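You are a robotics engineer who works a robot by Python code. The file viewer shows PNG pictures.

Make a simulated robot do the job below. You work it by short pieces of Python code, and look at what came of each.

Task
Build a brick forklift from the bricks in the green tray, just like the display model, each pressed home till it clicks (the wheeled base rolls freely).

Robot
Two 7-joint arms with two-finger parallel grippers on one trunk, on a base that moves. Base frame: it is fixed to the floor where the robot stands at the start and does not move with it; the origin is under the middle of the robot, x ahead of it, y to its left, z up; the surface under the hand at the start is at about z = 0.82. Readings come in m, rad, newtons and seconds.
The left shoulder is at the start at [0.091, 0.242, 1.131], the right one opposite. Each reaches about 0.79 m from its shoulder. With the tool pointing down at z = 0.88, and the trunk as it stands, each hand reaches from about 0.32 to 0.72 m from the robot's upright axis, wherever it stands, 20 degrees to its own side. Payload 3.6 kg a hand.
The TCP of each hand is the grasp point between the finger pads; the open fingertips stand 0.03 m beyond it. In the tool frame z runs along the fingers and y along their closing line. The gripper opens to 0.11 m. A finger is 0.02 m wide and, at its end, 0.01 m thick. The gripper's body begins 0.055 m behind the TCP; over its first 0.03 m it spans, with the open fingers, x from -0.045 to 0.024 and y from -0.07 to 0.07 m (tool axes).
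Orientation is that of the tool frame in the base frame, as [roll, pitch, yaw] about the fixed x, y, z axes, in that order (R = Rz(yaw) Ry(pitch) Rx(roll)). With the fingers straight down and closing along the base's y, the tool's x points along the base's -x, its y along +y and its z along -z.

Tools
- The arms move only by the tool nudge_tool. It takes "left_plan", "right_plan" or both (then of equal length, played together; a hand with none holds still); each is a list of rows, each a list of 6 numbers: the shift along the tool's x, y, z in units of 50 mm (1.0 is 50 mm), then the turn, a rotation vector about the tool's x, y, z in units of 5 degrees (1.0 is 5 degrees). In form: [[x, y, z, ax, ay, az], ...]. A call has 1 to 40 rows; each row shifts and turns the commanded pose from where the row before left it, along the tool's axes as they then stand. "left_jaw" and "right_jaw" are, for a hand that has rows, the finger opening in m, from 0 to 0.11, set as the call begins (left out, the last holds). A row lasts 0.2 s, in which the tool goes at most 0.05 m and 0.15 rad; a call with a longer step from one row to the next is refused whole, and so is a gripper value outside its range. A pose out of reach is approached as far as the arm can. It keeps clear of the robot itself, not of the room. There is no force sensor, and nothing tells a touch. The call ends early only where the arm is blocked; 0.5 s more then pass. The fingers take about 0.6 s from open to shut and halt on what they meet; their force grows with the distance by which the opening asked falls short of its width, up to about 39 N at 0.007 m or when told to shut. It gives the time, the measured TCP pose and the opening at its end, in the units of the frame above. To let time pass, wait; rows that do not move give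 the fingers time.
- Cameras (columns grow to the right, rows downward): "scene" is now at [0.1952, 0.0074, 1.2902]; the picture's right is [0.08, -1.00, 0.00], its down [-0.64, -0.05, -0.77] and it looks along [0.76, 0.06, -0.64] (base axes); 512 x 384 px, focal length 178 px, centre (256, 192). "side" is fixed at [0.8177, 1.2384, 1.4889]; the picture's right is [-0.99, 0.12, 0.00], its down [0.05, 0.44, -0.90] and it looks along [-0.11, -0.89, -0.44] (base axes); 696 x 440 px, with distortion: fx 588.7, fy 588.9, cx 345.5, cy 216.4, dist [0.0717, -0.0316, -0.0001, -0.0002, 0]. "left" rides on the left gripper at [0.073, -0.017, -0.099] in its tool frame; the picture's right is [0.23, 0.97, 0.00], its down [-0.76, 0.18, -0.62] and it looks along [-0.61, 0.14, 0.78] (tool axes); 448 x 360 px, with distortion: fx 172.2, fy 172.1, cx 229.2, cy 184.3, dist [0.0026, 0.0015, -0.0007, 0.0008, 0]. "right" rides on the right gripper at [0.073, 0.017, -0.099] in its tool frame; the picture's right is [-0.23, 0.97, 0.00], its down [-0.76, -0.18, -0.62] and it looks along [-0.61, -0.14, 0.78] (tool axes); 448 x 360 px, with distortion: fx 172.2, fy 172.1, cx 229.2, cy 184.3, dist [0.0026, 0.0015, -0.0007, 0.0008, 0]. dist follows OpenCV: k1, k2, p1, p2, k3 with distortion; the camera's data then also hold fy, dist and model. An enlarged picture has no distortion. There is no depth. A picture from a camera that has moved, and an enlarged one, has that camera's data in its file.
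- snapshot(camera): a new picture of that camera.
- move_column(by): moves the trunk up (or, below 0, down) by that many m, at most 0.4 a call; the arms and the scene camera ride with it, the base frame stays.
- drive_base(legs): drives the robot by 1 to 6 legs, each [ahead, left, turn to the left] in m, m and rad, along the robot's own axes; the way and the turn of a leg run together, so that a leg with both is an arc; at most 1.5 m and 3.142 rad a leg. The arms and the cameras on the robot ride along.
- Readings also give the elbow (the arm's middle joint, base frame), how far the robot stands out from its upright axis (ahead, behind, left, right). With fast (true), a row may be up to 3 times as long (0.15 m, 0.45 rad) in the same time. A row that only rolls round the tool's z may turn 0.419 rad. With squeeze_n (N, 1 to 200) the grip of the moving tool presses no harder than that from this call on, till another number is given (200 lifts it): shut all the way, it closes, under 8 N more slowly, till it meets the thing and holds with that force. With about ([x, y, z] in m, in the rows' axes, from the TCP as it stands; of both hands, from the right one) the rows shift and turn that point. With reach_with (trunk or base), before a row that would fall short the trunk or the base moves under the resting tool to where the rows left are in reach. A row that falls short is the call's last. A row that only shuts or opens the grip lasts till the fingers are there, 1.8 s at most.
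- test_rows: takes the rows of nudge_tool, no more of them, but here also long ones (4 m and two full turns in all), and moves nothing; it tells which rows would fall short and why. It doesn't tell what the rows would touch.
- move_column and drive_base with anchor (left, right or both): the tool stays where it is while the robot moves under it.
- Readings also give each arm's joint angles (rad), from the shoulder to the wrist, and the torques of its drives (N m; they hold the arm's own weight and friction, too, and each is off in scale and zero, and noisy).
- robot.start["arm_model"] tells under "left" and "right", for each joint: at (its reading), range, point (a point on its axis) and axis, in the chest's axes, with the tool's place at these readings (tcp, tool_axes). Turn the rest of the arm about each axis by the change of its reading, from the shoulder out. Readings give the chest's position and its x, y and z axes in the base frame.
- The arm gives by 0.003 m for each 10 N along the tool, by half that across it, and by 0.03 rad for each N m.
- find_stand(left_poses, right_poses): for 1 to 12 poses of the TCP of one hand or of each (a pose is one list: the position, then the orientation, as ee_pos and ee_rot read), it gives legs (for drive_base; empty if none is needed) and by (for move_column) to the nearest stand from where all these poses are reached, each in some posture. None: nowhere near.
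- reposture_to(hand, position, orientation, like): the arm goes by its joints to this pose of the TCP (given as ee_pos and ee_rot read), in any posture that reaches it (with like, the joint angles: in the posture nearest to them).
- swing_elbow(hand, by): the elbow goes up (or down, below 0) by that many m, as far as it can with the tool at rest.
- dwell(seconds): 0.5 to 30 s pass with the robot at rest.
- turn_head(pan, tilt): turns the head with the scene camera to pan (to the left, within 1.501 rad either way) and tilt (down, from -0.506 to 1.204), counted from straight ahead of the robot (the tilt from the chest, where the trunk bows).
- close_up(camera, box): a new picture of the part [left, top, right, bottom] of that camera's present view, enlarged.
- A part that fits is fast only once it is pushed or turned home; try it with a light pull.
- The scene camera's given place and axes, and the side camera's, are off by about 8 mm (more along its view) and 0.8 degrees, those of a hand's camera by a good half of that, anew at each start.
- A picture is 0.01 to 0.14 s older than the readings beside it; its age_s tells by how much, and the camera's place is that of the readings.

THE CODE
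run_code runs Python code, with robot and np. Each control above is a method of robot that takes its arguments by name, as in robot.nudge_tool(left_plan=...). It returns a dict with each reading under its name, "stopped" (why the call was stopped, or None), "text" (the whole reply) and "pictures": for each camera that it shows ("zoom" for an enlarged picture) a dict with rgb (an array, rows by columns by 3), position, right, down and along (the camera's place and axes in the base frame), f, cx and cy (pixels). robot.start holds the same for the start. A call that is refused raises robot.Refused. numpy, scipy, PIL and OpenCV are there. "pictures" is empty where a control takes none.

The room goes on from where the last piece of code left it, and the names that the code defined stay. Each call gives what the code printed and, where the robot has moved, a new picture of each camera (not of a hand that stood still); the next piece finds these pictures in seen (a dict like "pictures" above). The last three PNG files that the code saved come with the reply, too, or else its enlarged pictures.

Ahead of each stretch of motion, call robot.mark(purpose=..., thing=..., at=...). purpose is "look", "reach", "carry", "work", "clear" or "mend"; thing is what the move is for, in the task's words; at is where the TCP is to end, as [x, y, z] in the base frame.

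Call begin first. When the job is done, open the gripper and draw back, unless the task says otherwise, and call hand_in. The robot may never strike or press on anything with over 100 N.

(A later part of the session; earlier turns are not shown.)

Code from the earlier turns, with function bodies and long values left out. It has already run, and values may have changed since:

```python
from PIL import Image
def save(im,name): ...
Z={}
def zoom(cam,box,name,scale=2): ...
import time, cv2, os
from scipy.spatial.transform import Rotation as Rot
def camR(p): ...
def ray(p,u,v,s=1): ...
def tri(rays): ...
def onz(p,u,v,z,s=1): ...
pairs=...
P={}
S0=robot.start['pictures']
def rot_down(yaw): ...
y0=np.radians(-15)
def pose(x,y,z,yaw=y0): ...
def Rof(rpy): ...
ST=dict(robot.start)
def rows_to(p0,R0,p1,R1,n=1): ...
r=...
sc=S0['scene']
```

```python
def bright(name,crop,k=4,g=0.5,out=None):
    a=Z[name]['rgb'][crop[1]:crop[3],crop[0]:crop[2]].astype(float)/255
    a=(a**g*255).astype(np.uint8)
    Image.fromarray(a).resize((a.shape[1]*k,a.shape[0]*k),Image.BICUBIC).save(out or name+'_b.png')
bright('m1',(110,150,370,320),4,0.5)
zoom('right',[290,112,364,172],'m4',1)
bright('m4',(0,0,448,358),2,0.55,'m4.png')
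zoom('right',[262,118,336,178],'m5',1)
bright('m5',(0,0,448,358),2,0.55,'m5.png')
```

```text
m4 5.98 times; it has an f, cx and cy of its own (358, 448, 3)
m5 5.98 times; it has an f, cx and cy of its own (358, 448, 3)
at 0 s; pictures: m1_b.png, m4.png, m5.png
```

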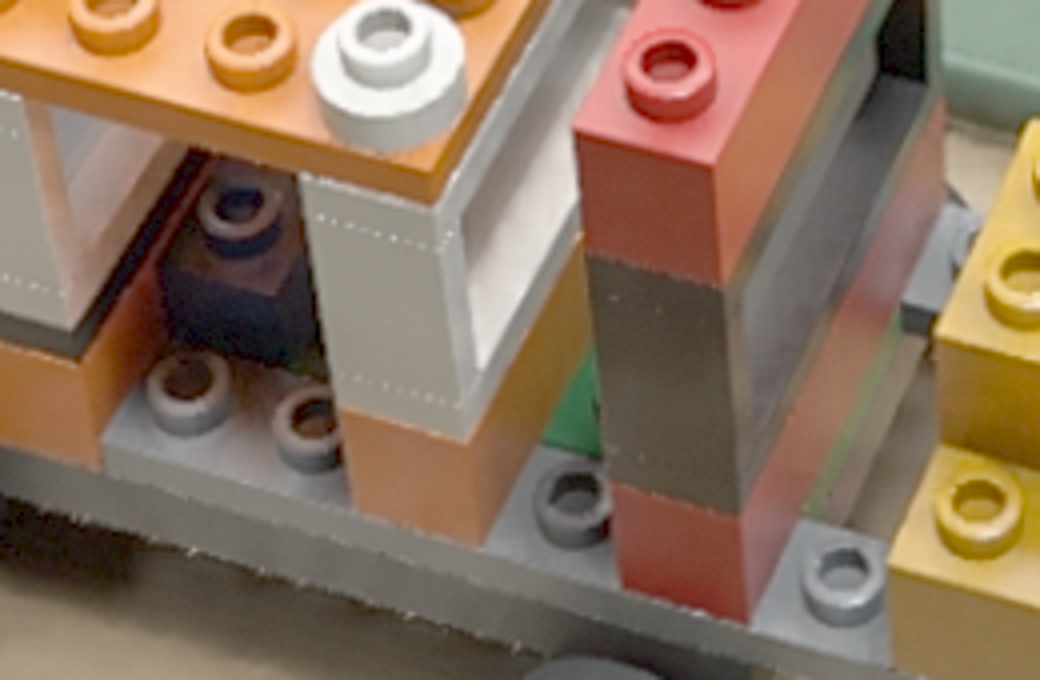

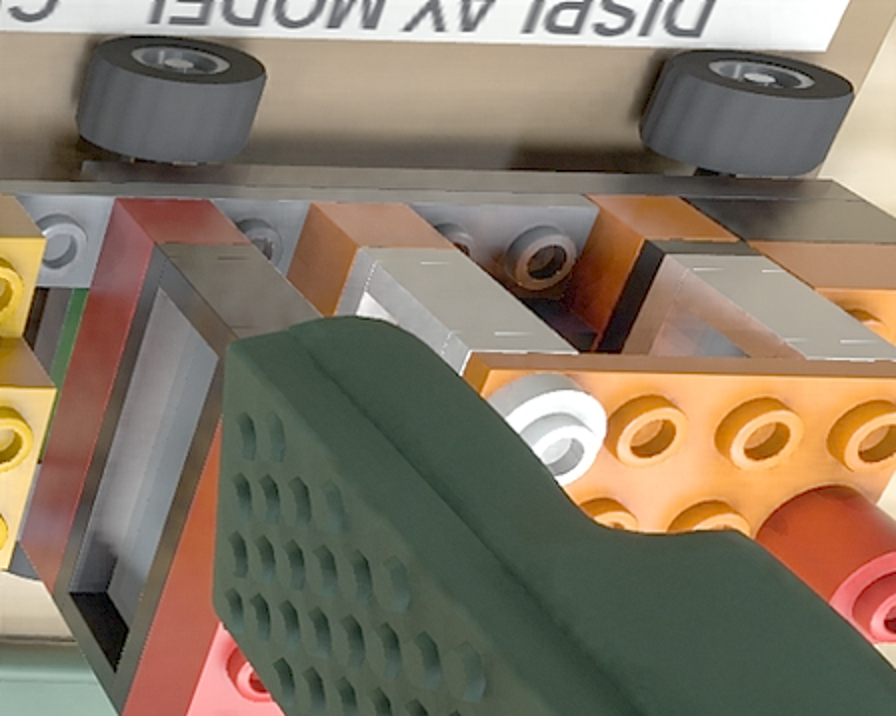

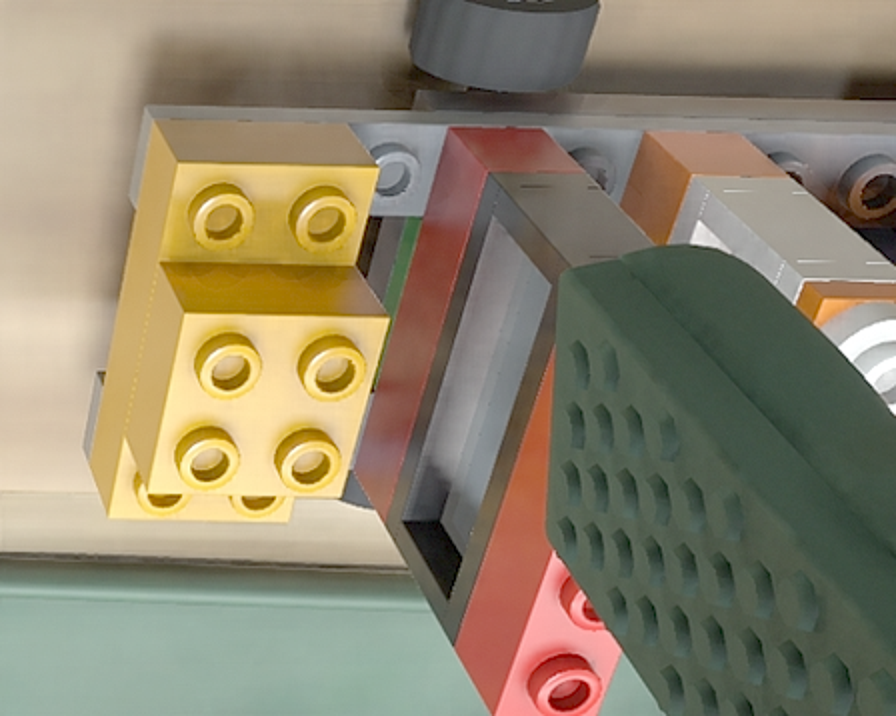

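```python
lib = r'''
import numpy as np, cv2
from PIL import Image
from scipy.spatial.transform import Rotation as Rot
from scipy.optimize import least_squares
from scipy.ndimage import map_coordinates, gaussian_filter
G=dict(P=0.016,H=0.0064,SR=0.0048,SH=0.0034,IR=0.003,gap=0.0001,RR=0.0078)
def T_(R=None,p=None):
    T=np.eye(4)
    if R is not None: T[:3,:3]=R
    if p is not None: T[:3,3]=p
    return T
def Rz(a): return Rot.from_euler('z',a).as_matrix()
def Txy(x,y,z,yaw): return T_(Rz(yaw),[x,y,z])
def dT(v): return T_(Rot.from_rotvec(v[3:6]).as_matrix(),v[:3])
inv=np.linalg.inv
def ap(T,X): return X@T[:3,:3].T+T[:3,3]
def yawof(T): return np.arctan2(T[1,0],T[0,0])
def desc(T):
    e=Rot.from_matrix(T[:3,:3]).as_euler('xyz',degrees=True)
    return 'p(mm)=%s rpy=%s'%(np.round(T[:3,3]*1000,2),np.round(e,2))
class Shape:
    """solids: ('b',lo,hi) ('c',centre,axis index,r,len); edges: points, tangents, weights"""
    def __init__(s): s.box=[];s.cyl=[];s.E=[];s.Tn=[];s.K=[]
    def seg(s,a,b,step=0.002,k=0):
        a=np.array(a,float);b=np.array(b,float);L=np.linalg.norm(b-a);n=max(2,int(L/step))
        for t in (np.arange(n)+0.5)/n: s.E.append(a+(b-a)*t);s.Tn.append((b-a)/L);s.K.append(k)
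    def circ(s,c,r,n=14,k=1,ax=2):
        i,j=[(1,2),(2,0),(0,1)][ax]
        for t in (np.arange(n)+0.5)/n*2*np.pi:
            p=np.array(c,float);p[i]+=r*np.cos(t);p[j]+=r*np.sin(t);d=np.zeros(3);d[i]=-np.sin(t);d[j]=np.cos(t)
            s.E.append(p);s.Tn.append(d);s.K.append(k)
    def addbox(s,lo,hi,edges=True):
        lo=np.array(lo,float);hi=np.array(hi,float);s.box.append((lo,hi))
        if not edges: return
        for ax in range(3):
            i,j=[(1,2),(2,0),(0,1)][ax]
            for a in (lo,hi):
                for b in (lo,hi):
                    p=lo.copy();p[i]=a[i];p[j]=b[j];q=p.copy();q[ax]=hi[ax]
                    s.seg(p,q,k=(4 if ax!=2 and p[2]==lo[2] else 0))
    def stud(s,x,y,z):
        s.cyl.append((np.array([x,y,z]),2,G['SR'],G['SH']))
        s.circ([x,y,z+G['SH']],G['SR'],k=1);s.circ([x,y,z+G['SH']],G['IR'],n=10,k=2);s.circ([x,y,z],G['SR'],k=3)
    def done(s):
        s.E=np.array(s.E).reshape(-1,3);s.Tn=np.array(s.Tn).reshape(-1,3);s.K=np.array(s.K);return s
def brick(nx,ny,h,kind='brick'):
    P,H,g=G['P'],G['H'],G['gap'];s=Shape();a=nx*P/2-g;b=ny*P/2-g;s.dims=(nx,ny,h);s.kind=kind
    xs=(np.arange(nx)-(nx-1)/2)*P;ys=(np.arange(ny)-(ny-1)/2)*P
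    if kind=='round':
        s.cyl.append((np.zeros(3),2,G['RR'],h*H));s.circ([0,0,h*H],G['RR'],n=30,k=0);s.circ([0,0,0],G['RR'],n=30,k=4)
    elif kind=='slope':   # studs on the +x row, slope falls to -x
        lip=G.get('lip',0.0034)
        s.addbox([0,-b,0],[a,b,h*H],False)
        for i in range(6): s.addbox([-a+a*i/6,-b,0],[0,b,lip+(h*H-lip)*i/6],False)
        prof=[(-a,0),(a,0),(a,h*H),(0,h*H),(-a,lip)]
        for i,(x,z) in enumerate(prof):
            x2,z2=prof[(i+1)%5]
            s.seg([x,-b,z],[x,b,z],k=4 if z==0 else 0)
            for y in (-b,b): s.seg([x,y,z],[x2,y,z2],k=4 if z==0 and z2==0 else 0)
        xs=xs[1:]
    else: s.addbox([-a,-b,0],[a,b,h*H])
    for x in xs:
        for y in ys: s.stud(x,y,h*H)
    return s.done()
def carbase():
    P,g=G['P'],G['gap'];s=Shape();a=4*P-g;b=2*P-g;s.dims=(8,4,0);s.kind='base'
    s.addbox([-a,-b,-G.get('BT',0.0096)],[a,b,0])
    for x in (np.arange(8)-3.5)*P:
        for y in (np.arange(4)-1.5)*P: s.stud(x,y,0)
    for sx in (-1,1):
        for sy in (-1,1):
            y0=G.get('WY',0.035);w=G.get('WW',0.014)
            s.cyl.append((np.array([sx*G.get('WX',0.048),y0 if sy>0 else -y0-w,G.get('WZ',-0.019)]),1,G.get('WR',0.016),w))
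    return s.done()
def occluded(X,o,scene,eps=0.00025):
    """X world points, o eye, scene: list of (shape,T)"""
    occ=np.zeros(len(X),bool)
    for sh,T in scene:
        Ti=inv(T);x=ap(Ti,X);oo=ap(Ti,o[None])[0];d=oo-x;L=np.linalg.norm(d,axis=1);d=d/L[:,None];d=np.where(np.abs(d)<1e-9,1e-9,d)
        for lo,hi in sh.box:
            t1=(lo+eps*0.4-x)/d;t2=(hi-eps*0.4-x)/d
            tn=np.minimum(t1,t2).max(1);tf=np.maximum(t1,t2).min(1)
            occ|=(tf>np.maximum(tn,0))&(tn<L)
        for c,ax,r,h in sh.cyl:
            i,j=[(1,2),(2,0),(0,1)][ax];q=x-c
            A=d[:,i]**2+d[:,j]**2;B=q[:,i]*d[:,i]+q[:,j]*d[:,j];C=q[:,i]**2+q[:,j]**2-(r-eps*0.4)**2
            D=B*B-A*C;ok=D>0;sq=np.sqrt(np.maximum(D,0))
            ta=(eps*0.4-q[:,ax])/d[:,ax];tb=(h-eps*0.4-q[:,ax])/d[:,ax]
            tn=np.maximum((-B-sq)/A,np.minimum(ta,tb));tf=np.minimum((-B+sq)/A,np.maximum(ta,tb))
            occ|=ok&(tf>np.maximum(tn,0))&(tn<L)
    return occ
def nomT(p):
    R=np.stack([p['right'],p['down'],p['along']],1);u,s,vt=np.linalg.svd(R);return T_(u@vt,p['position'])
def proj(p,Tc,X):
    x=ap(inv(Tc),X);return np.stack([p['f']*x[:,0]/x[:,2]+p['cx'],p['f']*x[:,1]/x[:,2]+p['cy']],1)
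def prep(p,sig=0.9):
    if 'fl' not in p:
        a=(p['rgb'].astype(np.float32)/255+0.02)**0.6
        p['fl']=np.stack([gaussian_filter(a[...,c],sig) for c in range(3)],-1)
    return p['fl']
def samples(p,Tc,items,others=(),kinds=(0,1,2,3,4),margin=3):
    """items: list of (shape,T) in world. returns world points, tangents, kinds, item index"""
    X=np.concatenate([ap(T,s.E) for s,T in items]);Tn=np.concatenate([s.Tn@T[:3,:3].T for s,T in items]);K=np.concatenate([s.K for s,T in items])
    I=np.concatenate([np.full(len(s.E),i) for i,(s,T) in enumerate(items)])
    uv=proj(p,Tc,X);h,w=p['rgb'].shape[:2]
    ok=(uv[:,0]>margin)&(uv[:,0]<w-margin)&(uv[:,1]>margin)&(uv[:,1]<h-margin)&np.isin(K,kinds)&(ap(inv(Tc),X)[:,2]>0.01)
    X,Tn,K,I=X[ok],Tn[ok],K[ok],I[ok]
    ok=~occluded(X,Tc[:3,3],list(items)+list(others))
    return X[ok],Tn[ok],K[ok],I[ok]
def search(p,Tc,X,Tn,rng,thr=0.012):
    fl=prep(p);uv=proj(p,Tc,X);t=proj(p,Tc,X+Tn*1e-4)-uv;t/=np.linalg.norm(t,axis=1)[:,None]+1e-12
    n=np.stack([-t[:,1],t[:,0]],1);ss=np.arange(-rng-1,rng+1.01,0.5)
    prof=0
    for dt in (-1,0,1):
        pts=uv[:,None,:]+n[:,None,:]*ss[None,:,None]+t[:,None,:]*dt-0.5
        prof=prof+np.stack([map_coordinates(fl[...,c],[pts[...,1],pts[...,0]],order=1,mode='nearest') for c in range(3)],-1)/3
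    g=np.linalg.norm(prof[:,2:]-prof[:,:-2],axis=2)/np.sqrt(3);s2=ss[1:-1]
    pk=(g[:,1:-1]>=g[:,:-2])&(g[:,1:-1]>g[:,2:])
    sc=np.where(pk,np.sqrt(g[:,1:-1])*np.exp(-0.5*(s2[1:-1]/(0.7*rng))**2),0);k=sc.argmax(1)+1;r=np.arange(len(X))
    a,b,c=g[r,k-1],g[r,k],g[r,k+1];den=a-2*b+c;off=np.where(den<-1e-9,0.5*(a-c)/np.where(den<-1e-9,den,-1),0)
    d=s2[k]+0.5*np.clip(off,-1,1);ok=(sc.max(1)>0)&(b>thr)
    return uv+n*d[:,None],n,ok,b
def overlay(p,Tc,items,others=(),name=None,k=2,gamma=0.7,col=(0,255,255),kinds=(0,1,2,3,4)):
    a=((p['rgb']/255.)**gamma*255).astype(np.uint8);a=cv2.resize(a,None,fx=k,fy=k,interpolation=cv2.INTER_CUBIC)
    X,Tn,K,I=samples(p,Tc,items,others,kinds,margin=0)
    if len(X):
        u0=proj(p,Tc,X-Tn*0.0004)*k-0.5;u1=proj(p,Tc,X+Tn*0.0004)*k-0.5
        for x,y in zip(u0,u1): cv2.line(a,tuple(np.round(x*16).astype(int)),tuple(np.round(y*16).astype(int)),col,1,cv2.LINE_AA,4)
    if name: Image.fromarray(a).save(name)
    return a
def fit(views,items,T0,others=(),dof=(0,1,2,3,4,5),rngs=(8,5,3,2.5,2),kinds=(0,1,2,3,4),prior=None,thr=0.012):
    """views: list of (picture,Tc); items in the group's frame; returns the group's pose. dof in the group's frame"""
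    T=T0.copy();dof=list(dof);info={}
    for rng in rngs:
        obs=[]
        for p,Tc in views:
            X,Tn,K,I=samples(p,Tc,[(s,T@t) for s,t in items],others,kinds)
            if len(X)<3: continue
            q,n,ok,b=search(p,Tc,X,Tn,rng,thr)
            obs.append((p,Tc,ap(inv(T),X[ok]),q[ok],n[ok],np.minimum(1,np.sqrt(b[ok]/0.04)),len(X)))
        if not obs: return T,dict(n=0,rms=9,inl=0)
        def full(x):
            v=np.zeros(6);v[dof]=x;v[:3]*=1e-3;v[3:]*=1e-2;return T@dT(v)
        def res(x,raw=False):
            Tt=full(x);r=[((proj(p,Tc,ap(Tt,Xl))-q)*n).sum(1)*(1 if raw else w) for p,Tc,Xl,q,n,w,_ in obs]
            if prior is not None and not raw:
                D=inv(T0)@Tt;r.append(np.r_[D[:3,3],Rot.from_matrix(D[:3,:3]).as_rotvec()]/np.array(prior))
            return np.concatenate(r)
        s=least_squares(res,np.zeros(len(dof)),loss='cauchy',f_scale=max(0.5,rng/4))
        r=res(s.x,True);T=full(s.x)
        info=dict(n=len(r),rms=round(float(np.sqrt(np.mean(r**2))),2),inl=round(float((np.abs(r)<0.8).sum()/sum(o[-1] for o in obs)),2))
    return T,info
def pnp(p,Tc,Xl,uv,T0,dof=(0,1,2,3,4,5)):
    dof=list(dof);Xl=np.array(Xl,float);uv=np.array(uv,float)
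    def full(x):
        v=np.zeros(6);v[dof]=x;return T0@dT(v)
    s=least_squares(lambda x:(proj(p,Tc,ap(full(x),Xl))-uv).ravel(),np.zeros(len(dof)),x_scale=0.01)
    return full(s.x),np.sqrt(np.mean(s.fun**2))
# layout: name -> (nx,ny,h,kind, centre u, centre v, level); u from the rear edge, v from the right edge
LAY={'blk24':(2,4,3,'brick',1,2,0),'or1':(1,4,3,'brick',2.5,2,0),'blue12':(1,2,3,'brick',3.5,2,0),'green':(4,2,1,'brick',6,2,0),
 'greyR':(8,1,1,'brick',7,0.5,0),'greyL':(8,1,1,'brick',7,3.5,0),'or2':(1,4,3,'brick',5.5,2,1),'red1':(1,4,3,'brick',7.5,2,1),
 'yel24':(2,4,3,'brick',10,2,1),'yel22':(2,2,3,'brick',10,2,4),'slope':(2,4,3,'slope',1,2,3),'blkpl':(1,4,1,'brick',2.5,2,3),
 'ww1':(1,4,6,'brick',2.5,2,4),'ww2':(1,4,6,'brick',5.5,2,4),'bw':(1,4,6,'brick',7.5,2,4),'red2':(1,4,3,'brick',7.5,2,10),
 'roof':(4,4,1,'brick',4,2,10),'redr':(1,1,3,'round',2.5,1.5,11),'wr1':(1,1,1,'round',5.5,0.5,11),'wr2':(1,1,1,'round',5.5,3.5,11)}
def shape(n): return brick(*LAY[n][:4])
def slot(n):
    u,v,l=LAY[n][4:];return T_(None,[(u-4)*G['P'],(v-2)*G['P'],l*G['H']])
def model(names): return [(carbase(),np.eye(4))]+[(shape(n),slot(n)) for n in names]
'''
open('lib.py','w').write(lib); exec(lib)
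def su(u,v,l): return [(u-4)*G['P'],(v-2)*G['P'],l*G['H']+G['SH']]
Xl=[su(2.5,0.5,11),su(2.5,3.5,11),su(4.5,0.5,11),su(7.5,0.5,13),su(7.5,3.5,13),su(10.5,0.5,4),su(9.5,0.5,4),su(10.5,2.5,7),su(8.5,0.5,1),su(3.5,0.5,1)]
uv=np.array([(208,284),(314,136),(345,320),(554,335),(641,174),(780,574),(708,553),(828,403),(642,585),(313,491)])/2
p=Z['m1'];Tc=nomT(p)
Tm,e=pnp(p,Tc,Xl,uv,Txy(0.54,0.12,0.86,np.radians(-105)));print(desc(Tm),e)
M=model(list(LAY))
Tm,info=fit([(p,Tc)],M,Tm,rngs=(3,2,2));print(desc(Tm),info)
overlay(p,Tc,[(s,Tm@t) for s,t in M],name='o1.png',k=3);
```

```text
p(mm)=[532.6  122.54 860.03] rpy=[ 8.0000e-02  2.8000e-01 -1.0413e+02] 0.33517370803603597
p(mm)=[532.32 122.54 859.66] rpy=[-6.1000e-01  4.0000e-02 -1.0404e+02] {'n': 2631, 'rms': 0.66, 'inl': 0.71}
at 0 s; pictures: o1.png
```

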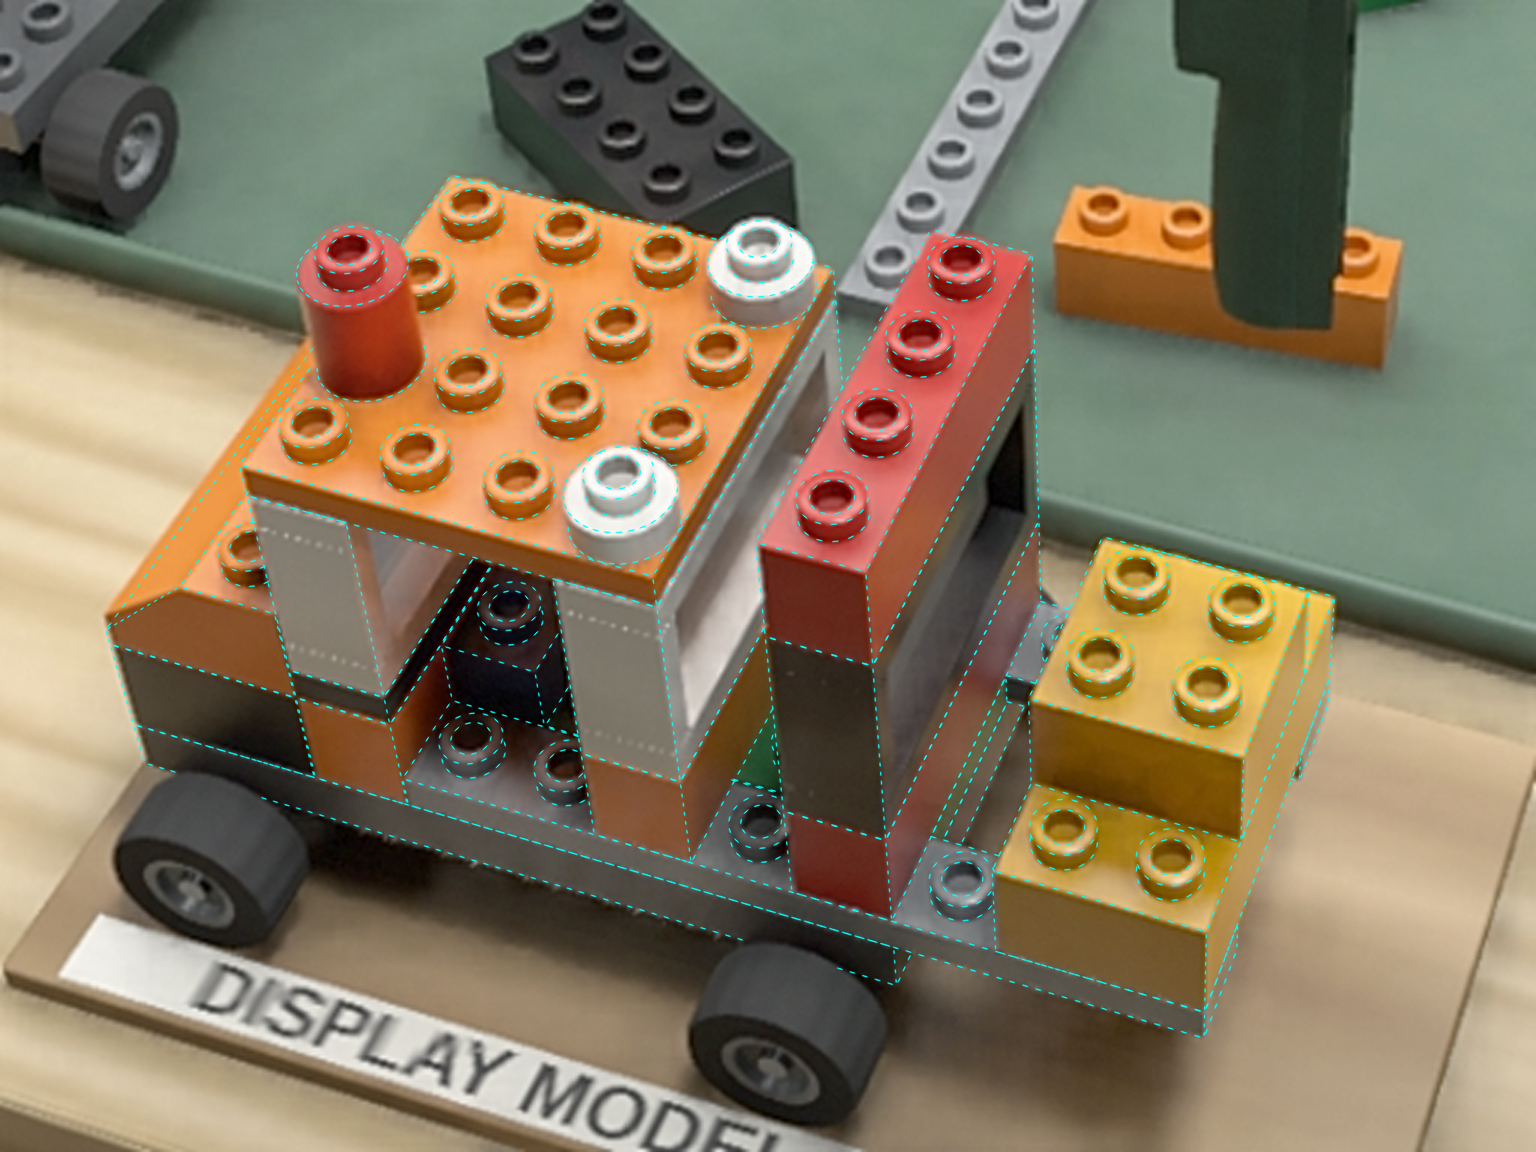

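```python
zoom('side',[360,195,476,269],'ms',1)
for nm in ['m4','m5','ms','m2']:
    p=Z[nm];Tc=nomT(p)
    overlay(p,Tc,[(s,Tm@t) for s,t in M],name='o_'+nm+'.png',k=2)
```

```text
ms 5.96 times; it has an f, cx and cy of its own (441, 696, 3)
at 0 s; pictures: o_m5.png, o_ms.png, o_m2.png
```

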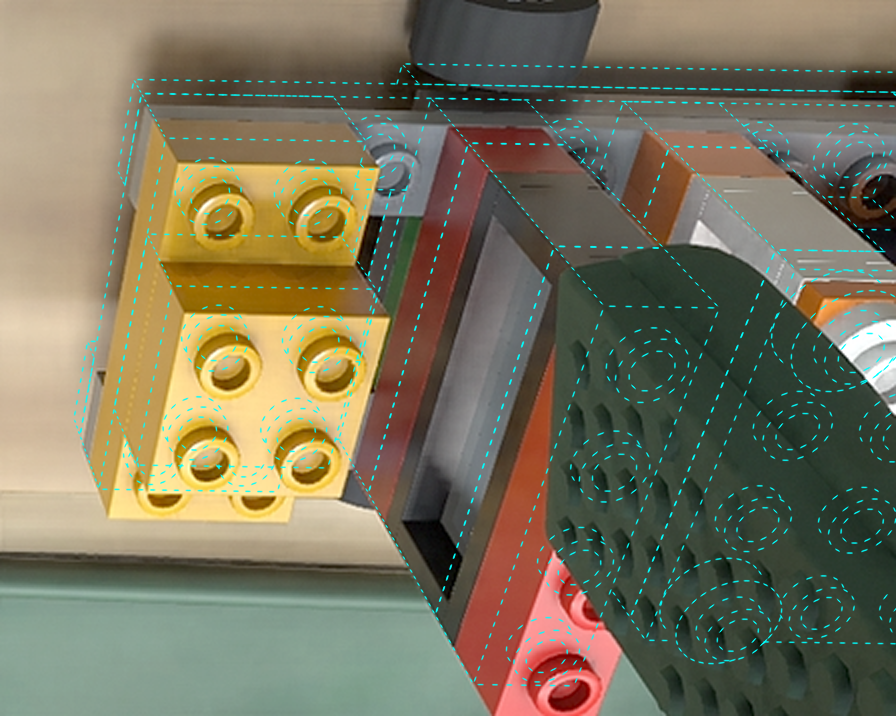

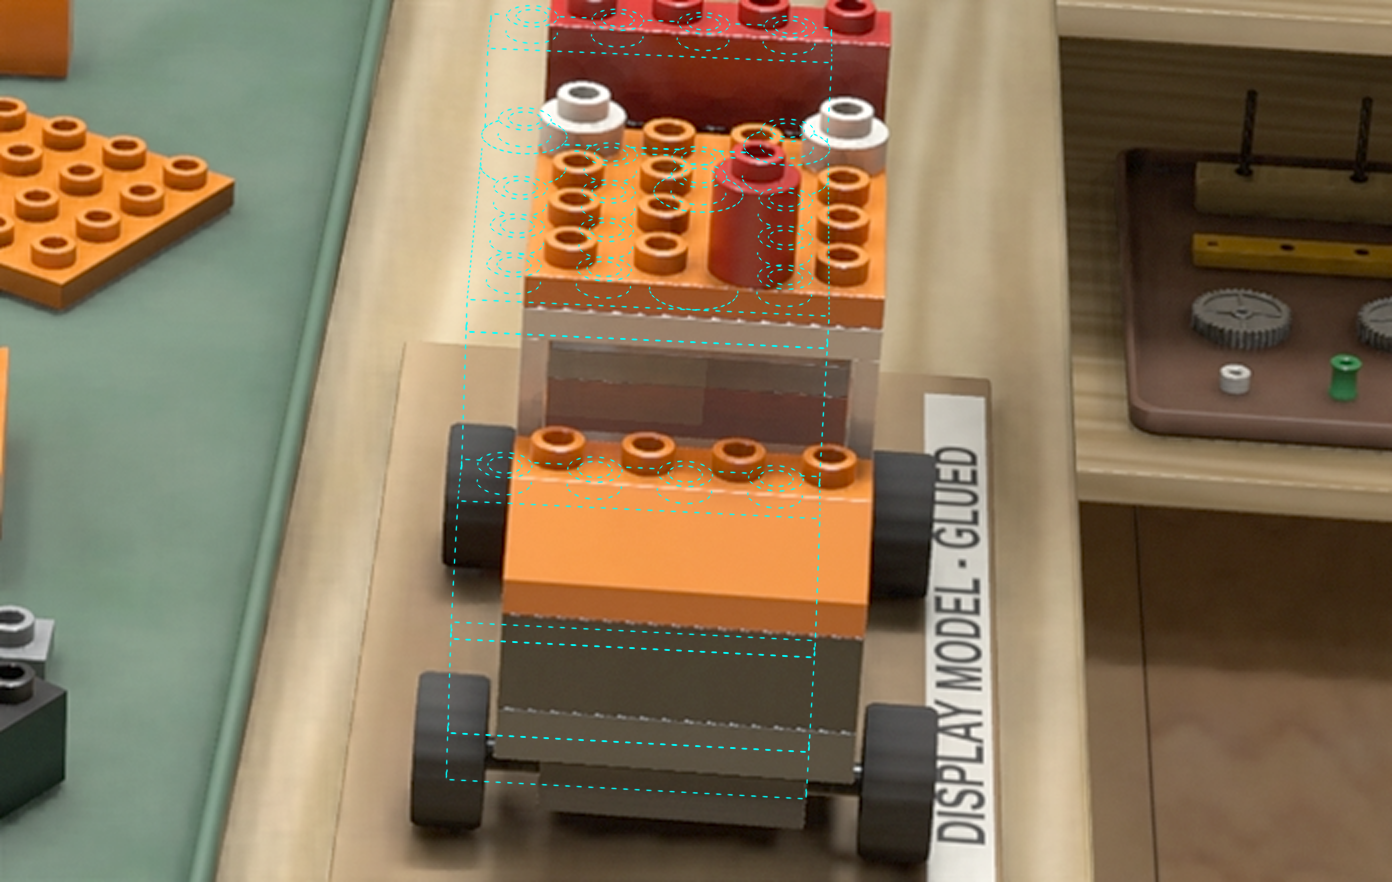

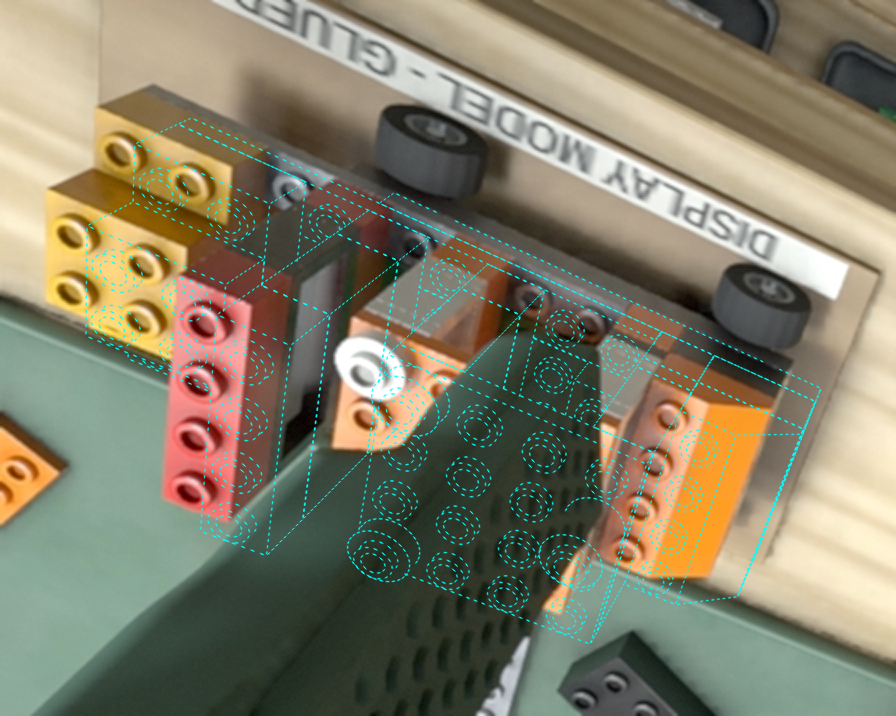

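```python
clk={'m5':([su(10.5,0.5,4),su(9.5,0.5,4),su(10.5,1.5,7),su(9.5,2.5,7),su(7.5,3.5,13),su(8.5,0.5,1),su(3.5,0.5,1)],[(223,219),(323,221),(230,370),(310,462),(567,688),(395,174),(874,190)]),
'ms':([su(1.5,3.5,6),su(1.5,0.5,6),su(2.5,3.5,11),su(2.5,0.5,11),su(5.5,3.5,12),su(5.5,0.5,12),su(7.5,0.5,13),[-0.064,0.032,0],[-0.064,-0.032,0]],[(558,440),(829,459),(571,240),(842,257),(584,93),(847,110),(850,8),(498,708),(856,730)]),
'm2':([su(10.5,0.5,4),su(10.5,2.5,7),su(7.5,0.5,13),su(7.5,3.5,13),su(1.5,0.5,6),su(1.5,3.5,6),su(5.5,0.5,12),su(4.5,0.5,1)],[(121,153),(73,292),(203,323),(190,490),(670,417),(627,551),(366,370),(533,299)])}
TM={'m1':Tm}
for nm,(Xl,uv) in clk.items():
    p=Z[nm];Tc=nomT(p)
    T,e=pnp(p,Tc,Xl,np.array(uv)/2,Tm)
    T,info=fit([(p,Tc)],M,T,rngs=(3,2,2));TM[nm]=T;print(nm,e,desc(T),info)
TM['m4']=TM['m5']
def resid_dims(keys,views):
    base=dict(G);obs=[]
    out=[]
    for nm in views:
        p=Z[nm];Tc=nomT(p);T=TM[nm]
        M=model(list(LAY));X=np.concatenate([ap(t,s.E) for s,t in M]);Tn=np.concatenate([s.Tn for s,t in M])
        Xw=ap(T,X);uv=proj(p,Tc,Xw);h,w=p['rgb'].shape[:2]
        ok=(uv[:,0]>3)&(uv[:,0]<w-3)&(uv[:,1]>3)&(uv[:,1]<h-3)&~occluded(Xw,Tc[:3,3],[(s,T@t) for s,t in M])
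        idx=np.where(ok)[0];q,n,o2,b=search(p,Tc,Xw[idx],Tn[idx]@T[:3,:3].T,2.5,0.02)
        obs.append((p,Tc,T,idx[o2],q[o2],n[o2]))
    J=[]
    for k in keys:
        G[k]=base[k]+1e-7;M=model(list(LAY));J.append((np.concatenate([ap(t,s.E) for s,t in M])-X)/1e-7);G.update(base)
    def res(x):
        Xn=X+sum(j*v*1e-3 for j,v in zip(J,x[:len(keys)]));r=[]
        for i,(p,Tc,T,idx,q,n) in enumerate(obs):
            v=x[len(keys)+6*i:][:6]*np.r_[[1e-3]*3,[1e-2]*3]
            r.append(((proj(p,Tc,ap(T@dT(v),Xn[idx]))-q)*n).sum(1))
        return np.concatenate(r)
    s=least_squares(res,np.zeros(len(keys)+6*len(obs)),loss='cauchy',f_scale=0.5)
    for k,v in zip(keys,s.x): G[k]=base[k]+v*1e-3
    for i,nm in enumerate(views): TM[nm]=TM[nm]@dT(s.x[len(keys)+6*i:][:6]*np.r_[[1e-3]*3,[1e-2]*3])
    print({k:round(G[k]*1000,3) for k in keys})
G['lip']=0.006;G['BT']=0.0096;G['gap']=0.00011
for it in range(3): resid_dims(['H','SR','SH','IR','gap','RR','lip','BT'],['m1','m4','m5','ms'])
M=model(list(LAY))
for nm in ['m4','m5','ms']:
    p=Z[nm];overlay(p,nomT(p),[(s,TM[nm]@t) for s,t in M],name='o_'+nm+'.png',k=2)
# wheel hubs, model frame
def hit(nm,u,v,ax,val,k):
    p=Z[nm];Tc=inv(TM[nm])@nomT(p);d=Tc[:3,:3]@np.array([(u/k-p['cx'])/p['f'],(v/k-p['cy'])/p['f'],1]);o=Tc[:3,3]
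    return o,d/np.linalg.norm(d)
for a,b in [((188,889),(758,77)),((772,1071),(178,62))]:
    print(tri([hit('m1',*a,0,0,3),hit('m4',*b,0,0,2)]))
```

```text
m5 0.8163131946126763 p(mm)=[533.93 122.39 869.57] rpy=[   0.33    0.35 -104.3 ] {'n': 1273, 'rms': 0.69, 'inl': 0.56}
ms 0.4927202012962114 p(mm)=[522.6  121.04 863.17] rpy=[   0.27   -0.22 -104.66] {'n': 1243, 'rms': 0.79, 'inl': 0.64}
m2 0.4228804477122931 p(mm)=[526.04 113.29 857.71] rpy=[  -0.16   -0.45 -104.2 ] {'n': 2192, 'rms': 0.77, 'inl': 0.53}
{'H': np.float64(6.39), 'SR': np.float64(4.685), 'SH': np.float64(4.012), 'IR': np.float64(2.825), 'gap': np.float64(0.305), 'RR': np.float64(7.717), 'lip': np.float64(6.866), 'BT': np.float64(10.351)}
{'H': np.float64(6.389), 'SR': np.float64(4.672), 'SH': np.float64(4.054), 'IR': np.float64(2.825), 'gap': np.float64(0.31), 'RR': np.float64(7.727), 'lip': np.float64(6.874), 'BT': np.float64(10.358)}
{'H': np.float64(6.389), 'SR': np.float64(4.67), 'SH': np.float64(4.055), 'IR': np.float64(2.825), 'gap': np.float64(0.309), 'RR': np.float64(7.729), 'lip': np.float64(6.869), 'BT': np.float64(10.357)}
(array([-0.04969498, -0.04549135, -0.01878135]), [np.float64(0.0004308816266116369), np.float64(0.00043088162661166456)])
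(array([ 0.0489908, -0.0457424, -0.018788 ]), [np.float64(4.1390918143805554e-05), np.float64(4.139091814382024e-05)])
at 0 s; pictures: o_m4.png, o_m5.png, o_ms.png
```

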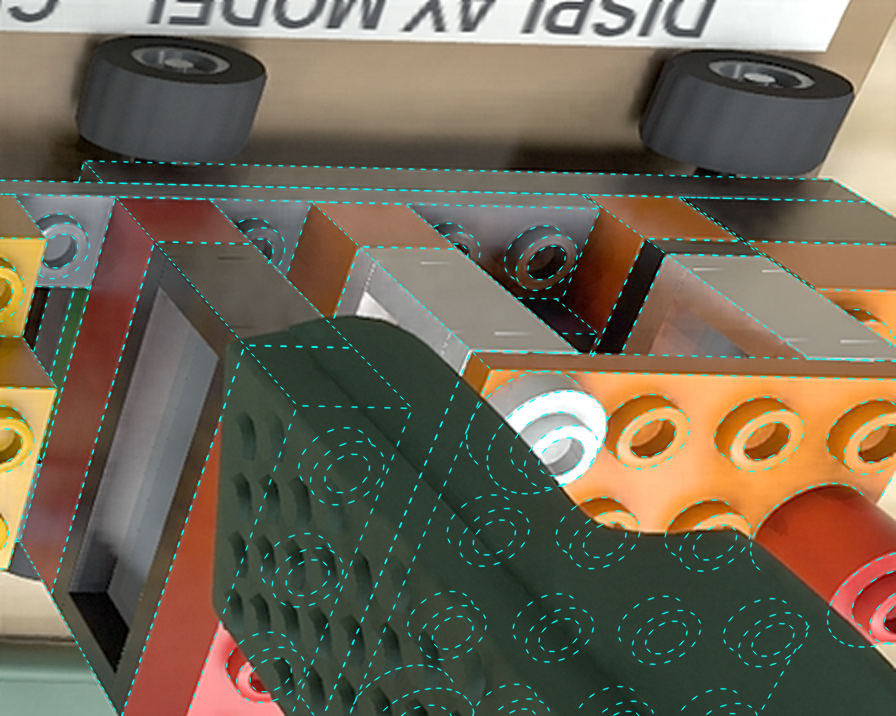

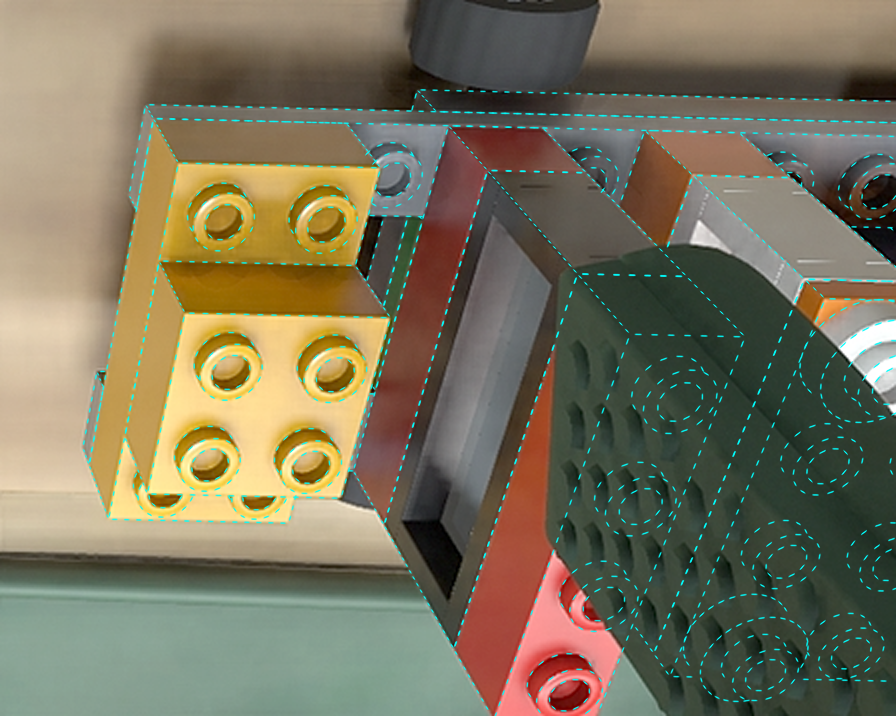

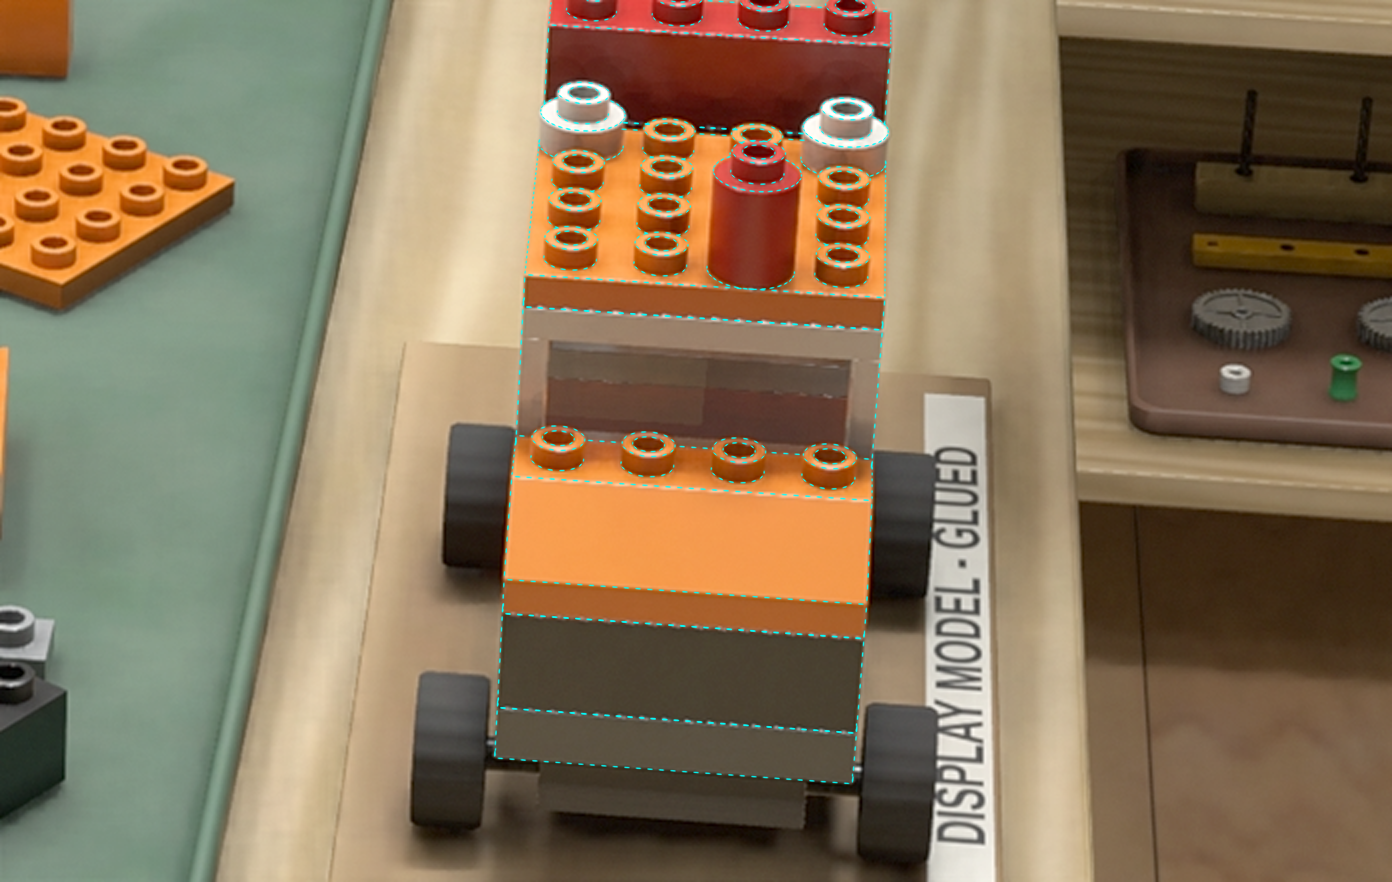

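```python
G.update(H=0.0064,SR=0.0047,SH=0.004,IR=0.00282,gap=0.0003,RR=0.0077,lip=0.0067,BT=0.0103,WX=0.0495,WY=0.0335,WW=0.013,WZ=-0.0188,WR=0.014)
LAY['blue24']=(2,4,3,'brick',0,0,0);LAY['red22']=(2,2,3,'brick',0,0,0)
NAMES=[n for n in LAY if n not in('blue24','red22')]
SH_={n:shape(n) for n in LAY};SH_['base']=carbase()
M=model(NAMES)
# clicks: picture, [(local stud index x,y),(pixel)]
c={'yel24':('t1',[((-.5,-1.5),(459,110)),((.5,-1.5),(493,114)),((-.5,1.5),(505,68)),((.5,1.5),(538,72))]),
'slope':('t1',[((.5,-1.5),(789,79)),((.5,1.5),(787,39))]),
'or1':('t1',[((0,-1.5),(1006,134)),((0,1.5),(1120,140))]),
'roof':('t1',[((-1.5,-1.5),(1030,255)),((1.5,-1.5),(1128,287)),((1.5,1.5),(1198,244)),((-1.5,1.5),(1102,214))]),
'or2':('t1',[((0,-1.5),(1078,402)),((0,1.5),(1083,341))]),
'ww1':('t1',[((0,-1.5),(371,292)),((0,1.5),(493,304))]),
'green':('t1',[((-1.5,-.5),(694,418)),((1.5,-.5),(812,387)),((1.5,.5),(792,370)),((-1.5,.5),(675,398))]),
'greyR':('t1',[((-3.5,0),(796,463)),((3.5,0),(1104,485))]),
'greyL':('t1',[((-1.5,0),(250,436)),((3.5,0),(314,335))]),
'bw':('t1',[((0,-1.5),(156,451)),((0,1.5),(294,453))]),
'ww2':('t1',[((0,-1.5),(520,432)),((0,1.5),(623,472))]),
'wr1':('t1',[((0,0),(759,541))]),
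'blk24':('t1',[((-.5,-1.5),(978,553)),((.5,-1.5),(1013,569)),((-.5,1.5),(1069,500)),((.5,1.5),(1104,514))]),
'red1':('t2',[((0,-1.5),(640,120)),((0,1.5),(630,45))]),
'yel22':('t2',[((-.5,-.5),(272,152)),((.5,-.5),(320,140)),((.5,.5),(307,117)),((-.5,.5),(259,129))]),
'redr':('t2',[((0,0),(524,183))]),'wr2':('t2',[((0,0),(382,245))]),
'blue12':('t2',[((0,-.5),(255,331)),((0,.5),(284,301))]),
'blkpl':('t2',[((0,-1.5),(454,318)),((0,1.5),(604,282))]),
'red2':('t2',[((0,-1.5),(689,370)),((0,1.5),(729,278))]),
'blue24':('t2',[((-.5,-1.5),(585,574)),((.5,-1.5),(645,578)),((-.5,1.5),(626,466)),((.5,1.5),(682,469))]),
'red22':('t2',[((-.5,-.5),(1044,514)),((.5,-.5),(1101,517)),((.5,.5),(1105,481)),((-.5,.5),(1049,479))]),
'base':('t2',[((-3.5,-1.5),(870,181)),((-3.5,1.5),(903,104)),((3.5,-1.5),(1220,215)),((3.5,1.5),(1242,134))])}
PP={};z0=0.828
for n,(pn,L) in c.items():
    p=Z[pn];h=SH_[n].dims[2]*G['H']+G['SH'];zb=z0+(0.033 if n=='base' else 0)
    W=np.array([onz(p,u,v,zb+h,2) for _,(u,v) in L]);Xl=np.array([[a*G['P'],b*G['P'],h] for (a,b),_ in L])
    if len(L)>1:
        a=Xl[:,:2]-Xl[:,:2].mean(0);b=W[:,:2]-W[:,:2].mean(0);yaw=np.arctan2((a[:,0]*b[:,1]-a[:,1]*b[:,0]).sum(),(a*b).sum())
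    else: yaw=0
    t=W.mean(0)-Rz(yaw)@Xl.mean(0);PP[n]=Txy(*t,yaw)
# 6x pictures from side & scene over the tray
def box_for(cam,X,w):
    p=S0[cam];uv=proj(p,nomT(p),np.array([X]))[0];H,W=p['rgb'].shape[:2];h=w*H/W
    l=np.clip(uv[0]-w/2,0,W-w);t=np.clip(uv[1]-h/2,0,H-h);return [int(l),int(t),int(l+w),int(t+h)]
def zq(cam,box):
    return robot.close_up(camera=cam,box=box)['pictures']['zoom']
SV=[zq('side',b) for b in ([240,170,356,243],[300,170,416,243],[195,205,311,278],[275,215,391,288],[185,260,301,333],[275,260,391,333],[240,310,356,383])]
CV=[zq('scene',b) for b in ([150,145,235,209],[190,145,275,209],[260,160,345,224],[225,170,310,234])]
for n in PP:
    oth=[(SH_[m],PP[m]) for m in PP if m!=n and np.linalg.norm(PP[m][:2,3]-PP[n][:2,3])<0.13]
    PP[n],info=fit([(p,nomT(p)) for p in SV],[(SH_[n],np.eye(4))],PP[n],oth,dof=(0,1) if SH_[n].kind=='round' else (0,1,5),rngs=(5,3,2))
    print(n,desc(PP[n]),info)
ims=[overlay(p,nomT(p),[(SH_[n],PP[n]) for n in PP],k=1) for p in SV]
Image.fromarray(np.vstack([np.hstack([ims[0],ims[1]]),np.hstack([ims[2],ims[3]]),np.hstack([ims[4],ims[5]])])).save('o1.png')
ims=[overlay(p,nomT(p),[(SH_[n],PP[n]) for n in PP],k=1) for p in CV]
Image.fromarray(np.vstack([np.hstack([ims[0],ims[1]]),np.hstack([ims[2],ims[3]])])).save('o2.png')
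```

```text
yel24 p(mm)=[ 860.27 -267.85  828.  ] rpy=[  0.     0.   156.15] {'n': 387, 'rms': 0.53, 'inl': 0.86}
slope p(mm)=[ 740.73 -288.86  828.  ] rpy=[  0.     0.   177.21] {'n': 533, 'rms': 0.49, 'inl': 0.86}
or1 p(mm)=[ 622.87 -188.4   828.  ] rpy=[ 0.    0.   76.28] {'n': 379, 'rms': 0.57, 'inl': 0.84}
roof p(mm)=[ 612.83 -103.35  828.  ] rpy=[  0.     0.   135.39] {'n': 877, 'rms': 0.62, 'inl': 0.82}
or2 p(mm)=[644.54  24.34 828.  ] rpy=[  0.     0.   170.27] {'n': 586, 'rms': 0.59, 'inl': 0.81}
ww1 p(mm)=[883.39 -26.5  828.  ] rpy=[ 0.    0.   70.82] {'n': 540, 'rms': 0.49, 'inl': 0.88}
green p(mm)=[769.02   1.76 828.  ] rpy=[   0.    0. -159.] {'n': 1114, 'rms': 0.73, 'inl': 0.69}
greyR p(mm)=[699.05  74.1  828.  ] rpy=[  0.     0.   164.65] {'n': 404, 'rms': 0.56, 'inl': 0.77}
greyL p(mm)=[944.9  -10.98 828.  ] rpy=[   0.      0.   -103.86] {'n': 295, 'rms': 0.54, 'inl': 0.81}
bw p(mm)=[952.05  85.92 828.  ] rpy=[ 0.    0.   81.06] {'n': 294, 'rms': 0.6, 'inl': 0.85}
ww2 p(mm)=[833.2  100.55 828.  ] rpy=[ 0.    0.   46.58] {'n': 563, 'rms': 0.47, 'inl': 0.89}
wr1 p(mm)=[769.88 114.27 828.  ] rpy=[0. 0. 0.] {'n': 150, 'rms': 0.73, 'inl': 0.66}
blk24 p(mm)=[674.35 142.36 828.  ] rpy=[  0.     0.   132.62] {'n': 462, 'rms': 0.44, 'inl': 0.87}
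red1 p(mm)=[856.09 185.3  828.  ] rpy=[   0.      0.   -176.12] {'n': 455, 'rms': 0.63, 'inl': 0.79}
yel22 p(mm)=[969.54 204.86 828.  ] rpy=[   0.      0.   -158.95] {'n': 274, 'rms': 0.46, 'inl': 0.88}
redr p(mm)=[891.96 244.18 828.  ] rpy=[0. 0. 0.] {'n': 68, 'rms': 0.59, 'inl': 0.79}
wr2 p(mm)=[937.1  255.45 828.  ] rpy=[0. 0. 0.] {'n': 71, 'rms': 0.61, 'inl': 0.81}
blue12 p(mm)=[966.57 310.   828.  ] rpy=[  0.     0.   152.18] {'n': 144, 'rms': 0.53, 'inl': 0.84}
blkpl p(mm)=[889.32 292.49 828.  ] rpy=[  0.     0.   107.33] {'n': 245, 'rms': 0.57, 'inl': 0.71}
red2 p(mm)=[833.57 329.4  828.  ] rpy=[  0.     0.   164.54] {'n': 617, 'rms': 0.42, 'inl': 0.92}
blue24 p(mm)=[855.92 421.98 828.  ] rpy=[  0.     0.   167.12] {'n': 415, 'rms': 0.52, 'inl': 0.89}
red22 p(mm)=[732.31 426.34 828.  ] rpy=[  0.     0.   169.09] {'n': 234, 'rms': 0.43, 'inl': 0.91}
base p(mm)=[720.3 270.4 861. ] rpy=[  0.     0.   163.35] {'n': 1997, 'rms': 0.54, 'inl': 0.78}
at 0 s; pictures: o1.png, o2.png
```

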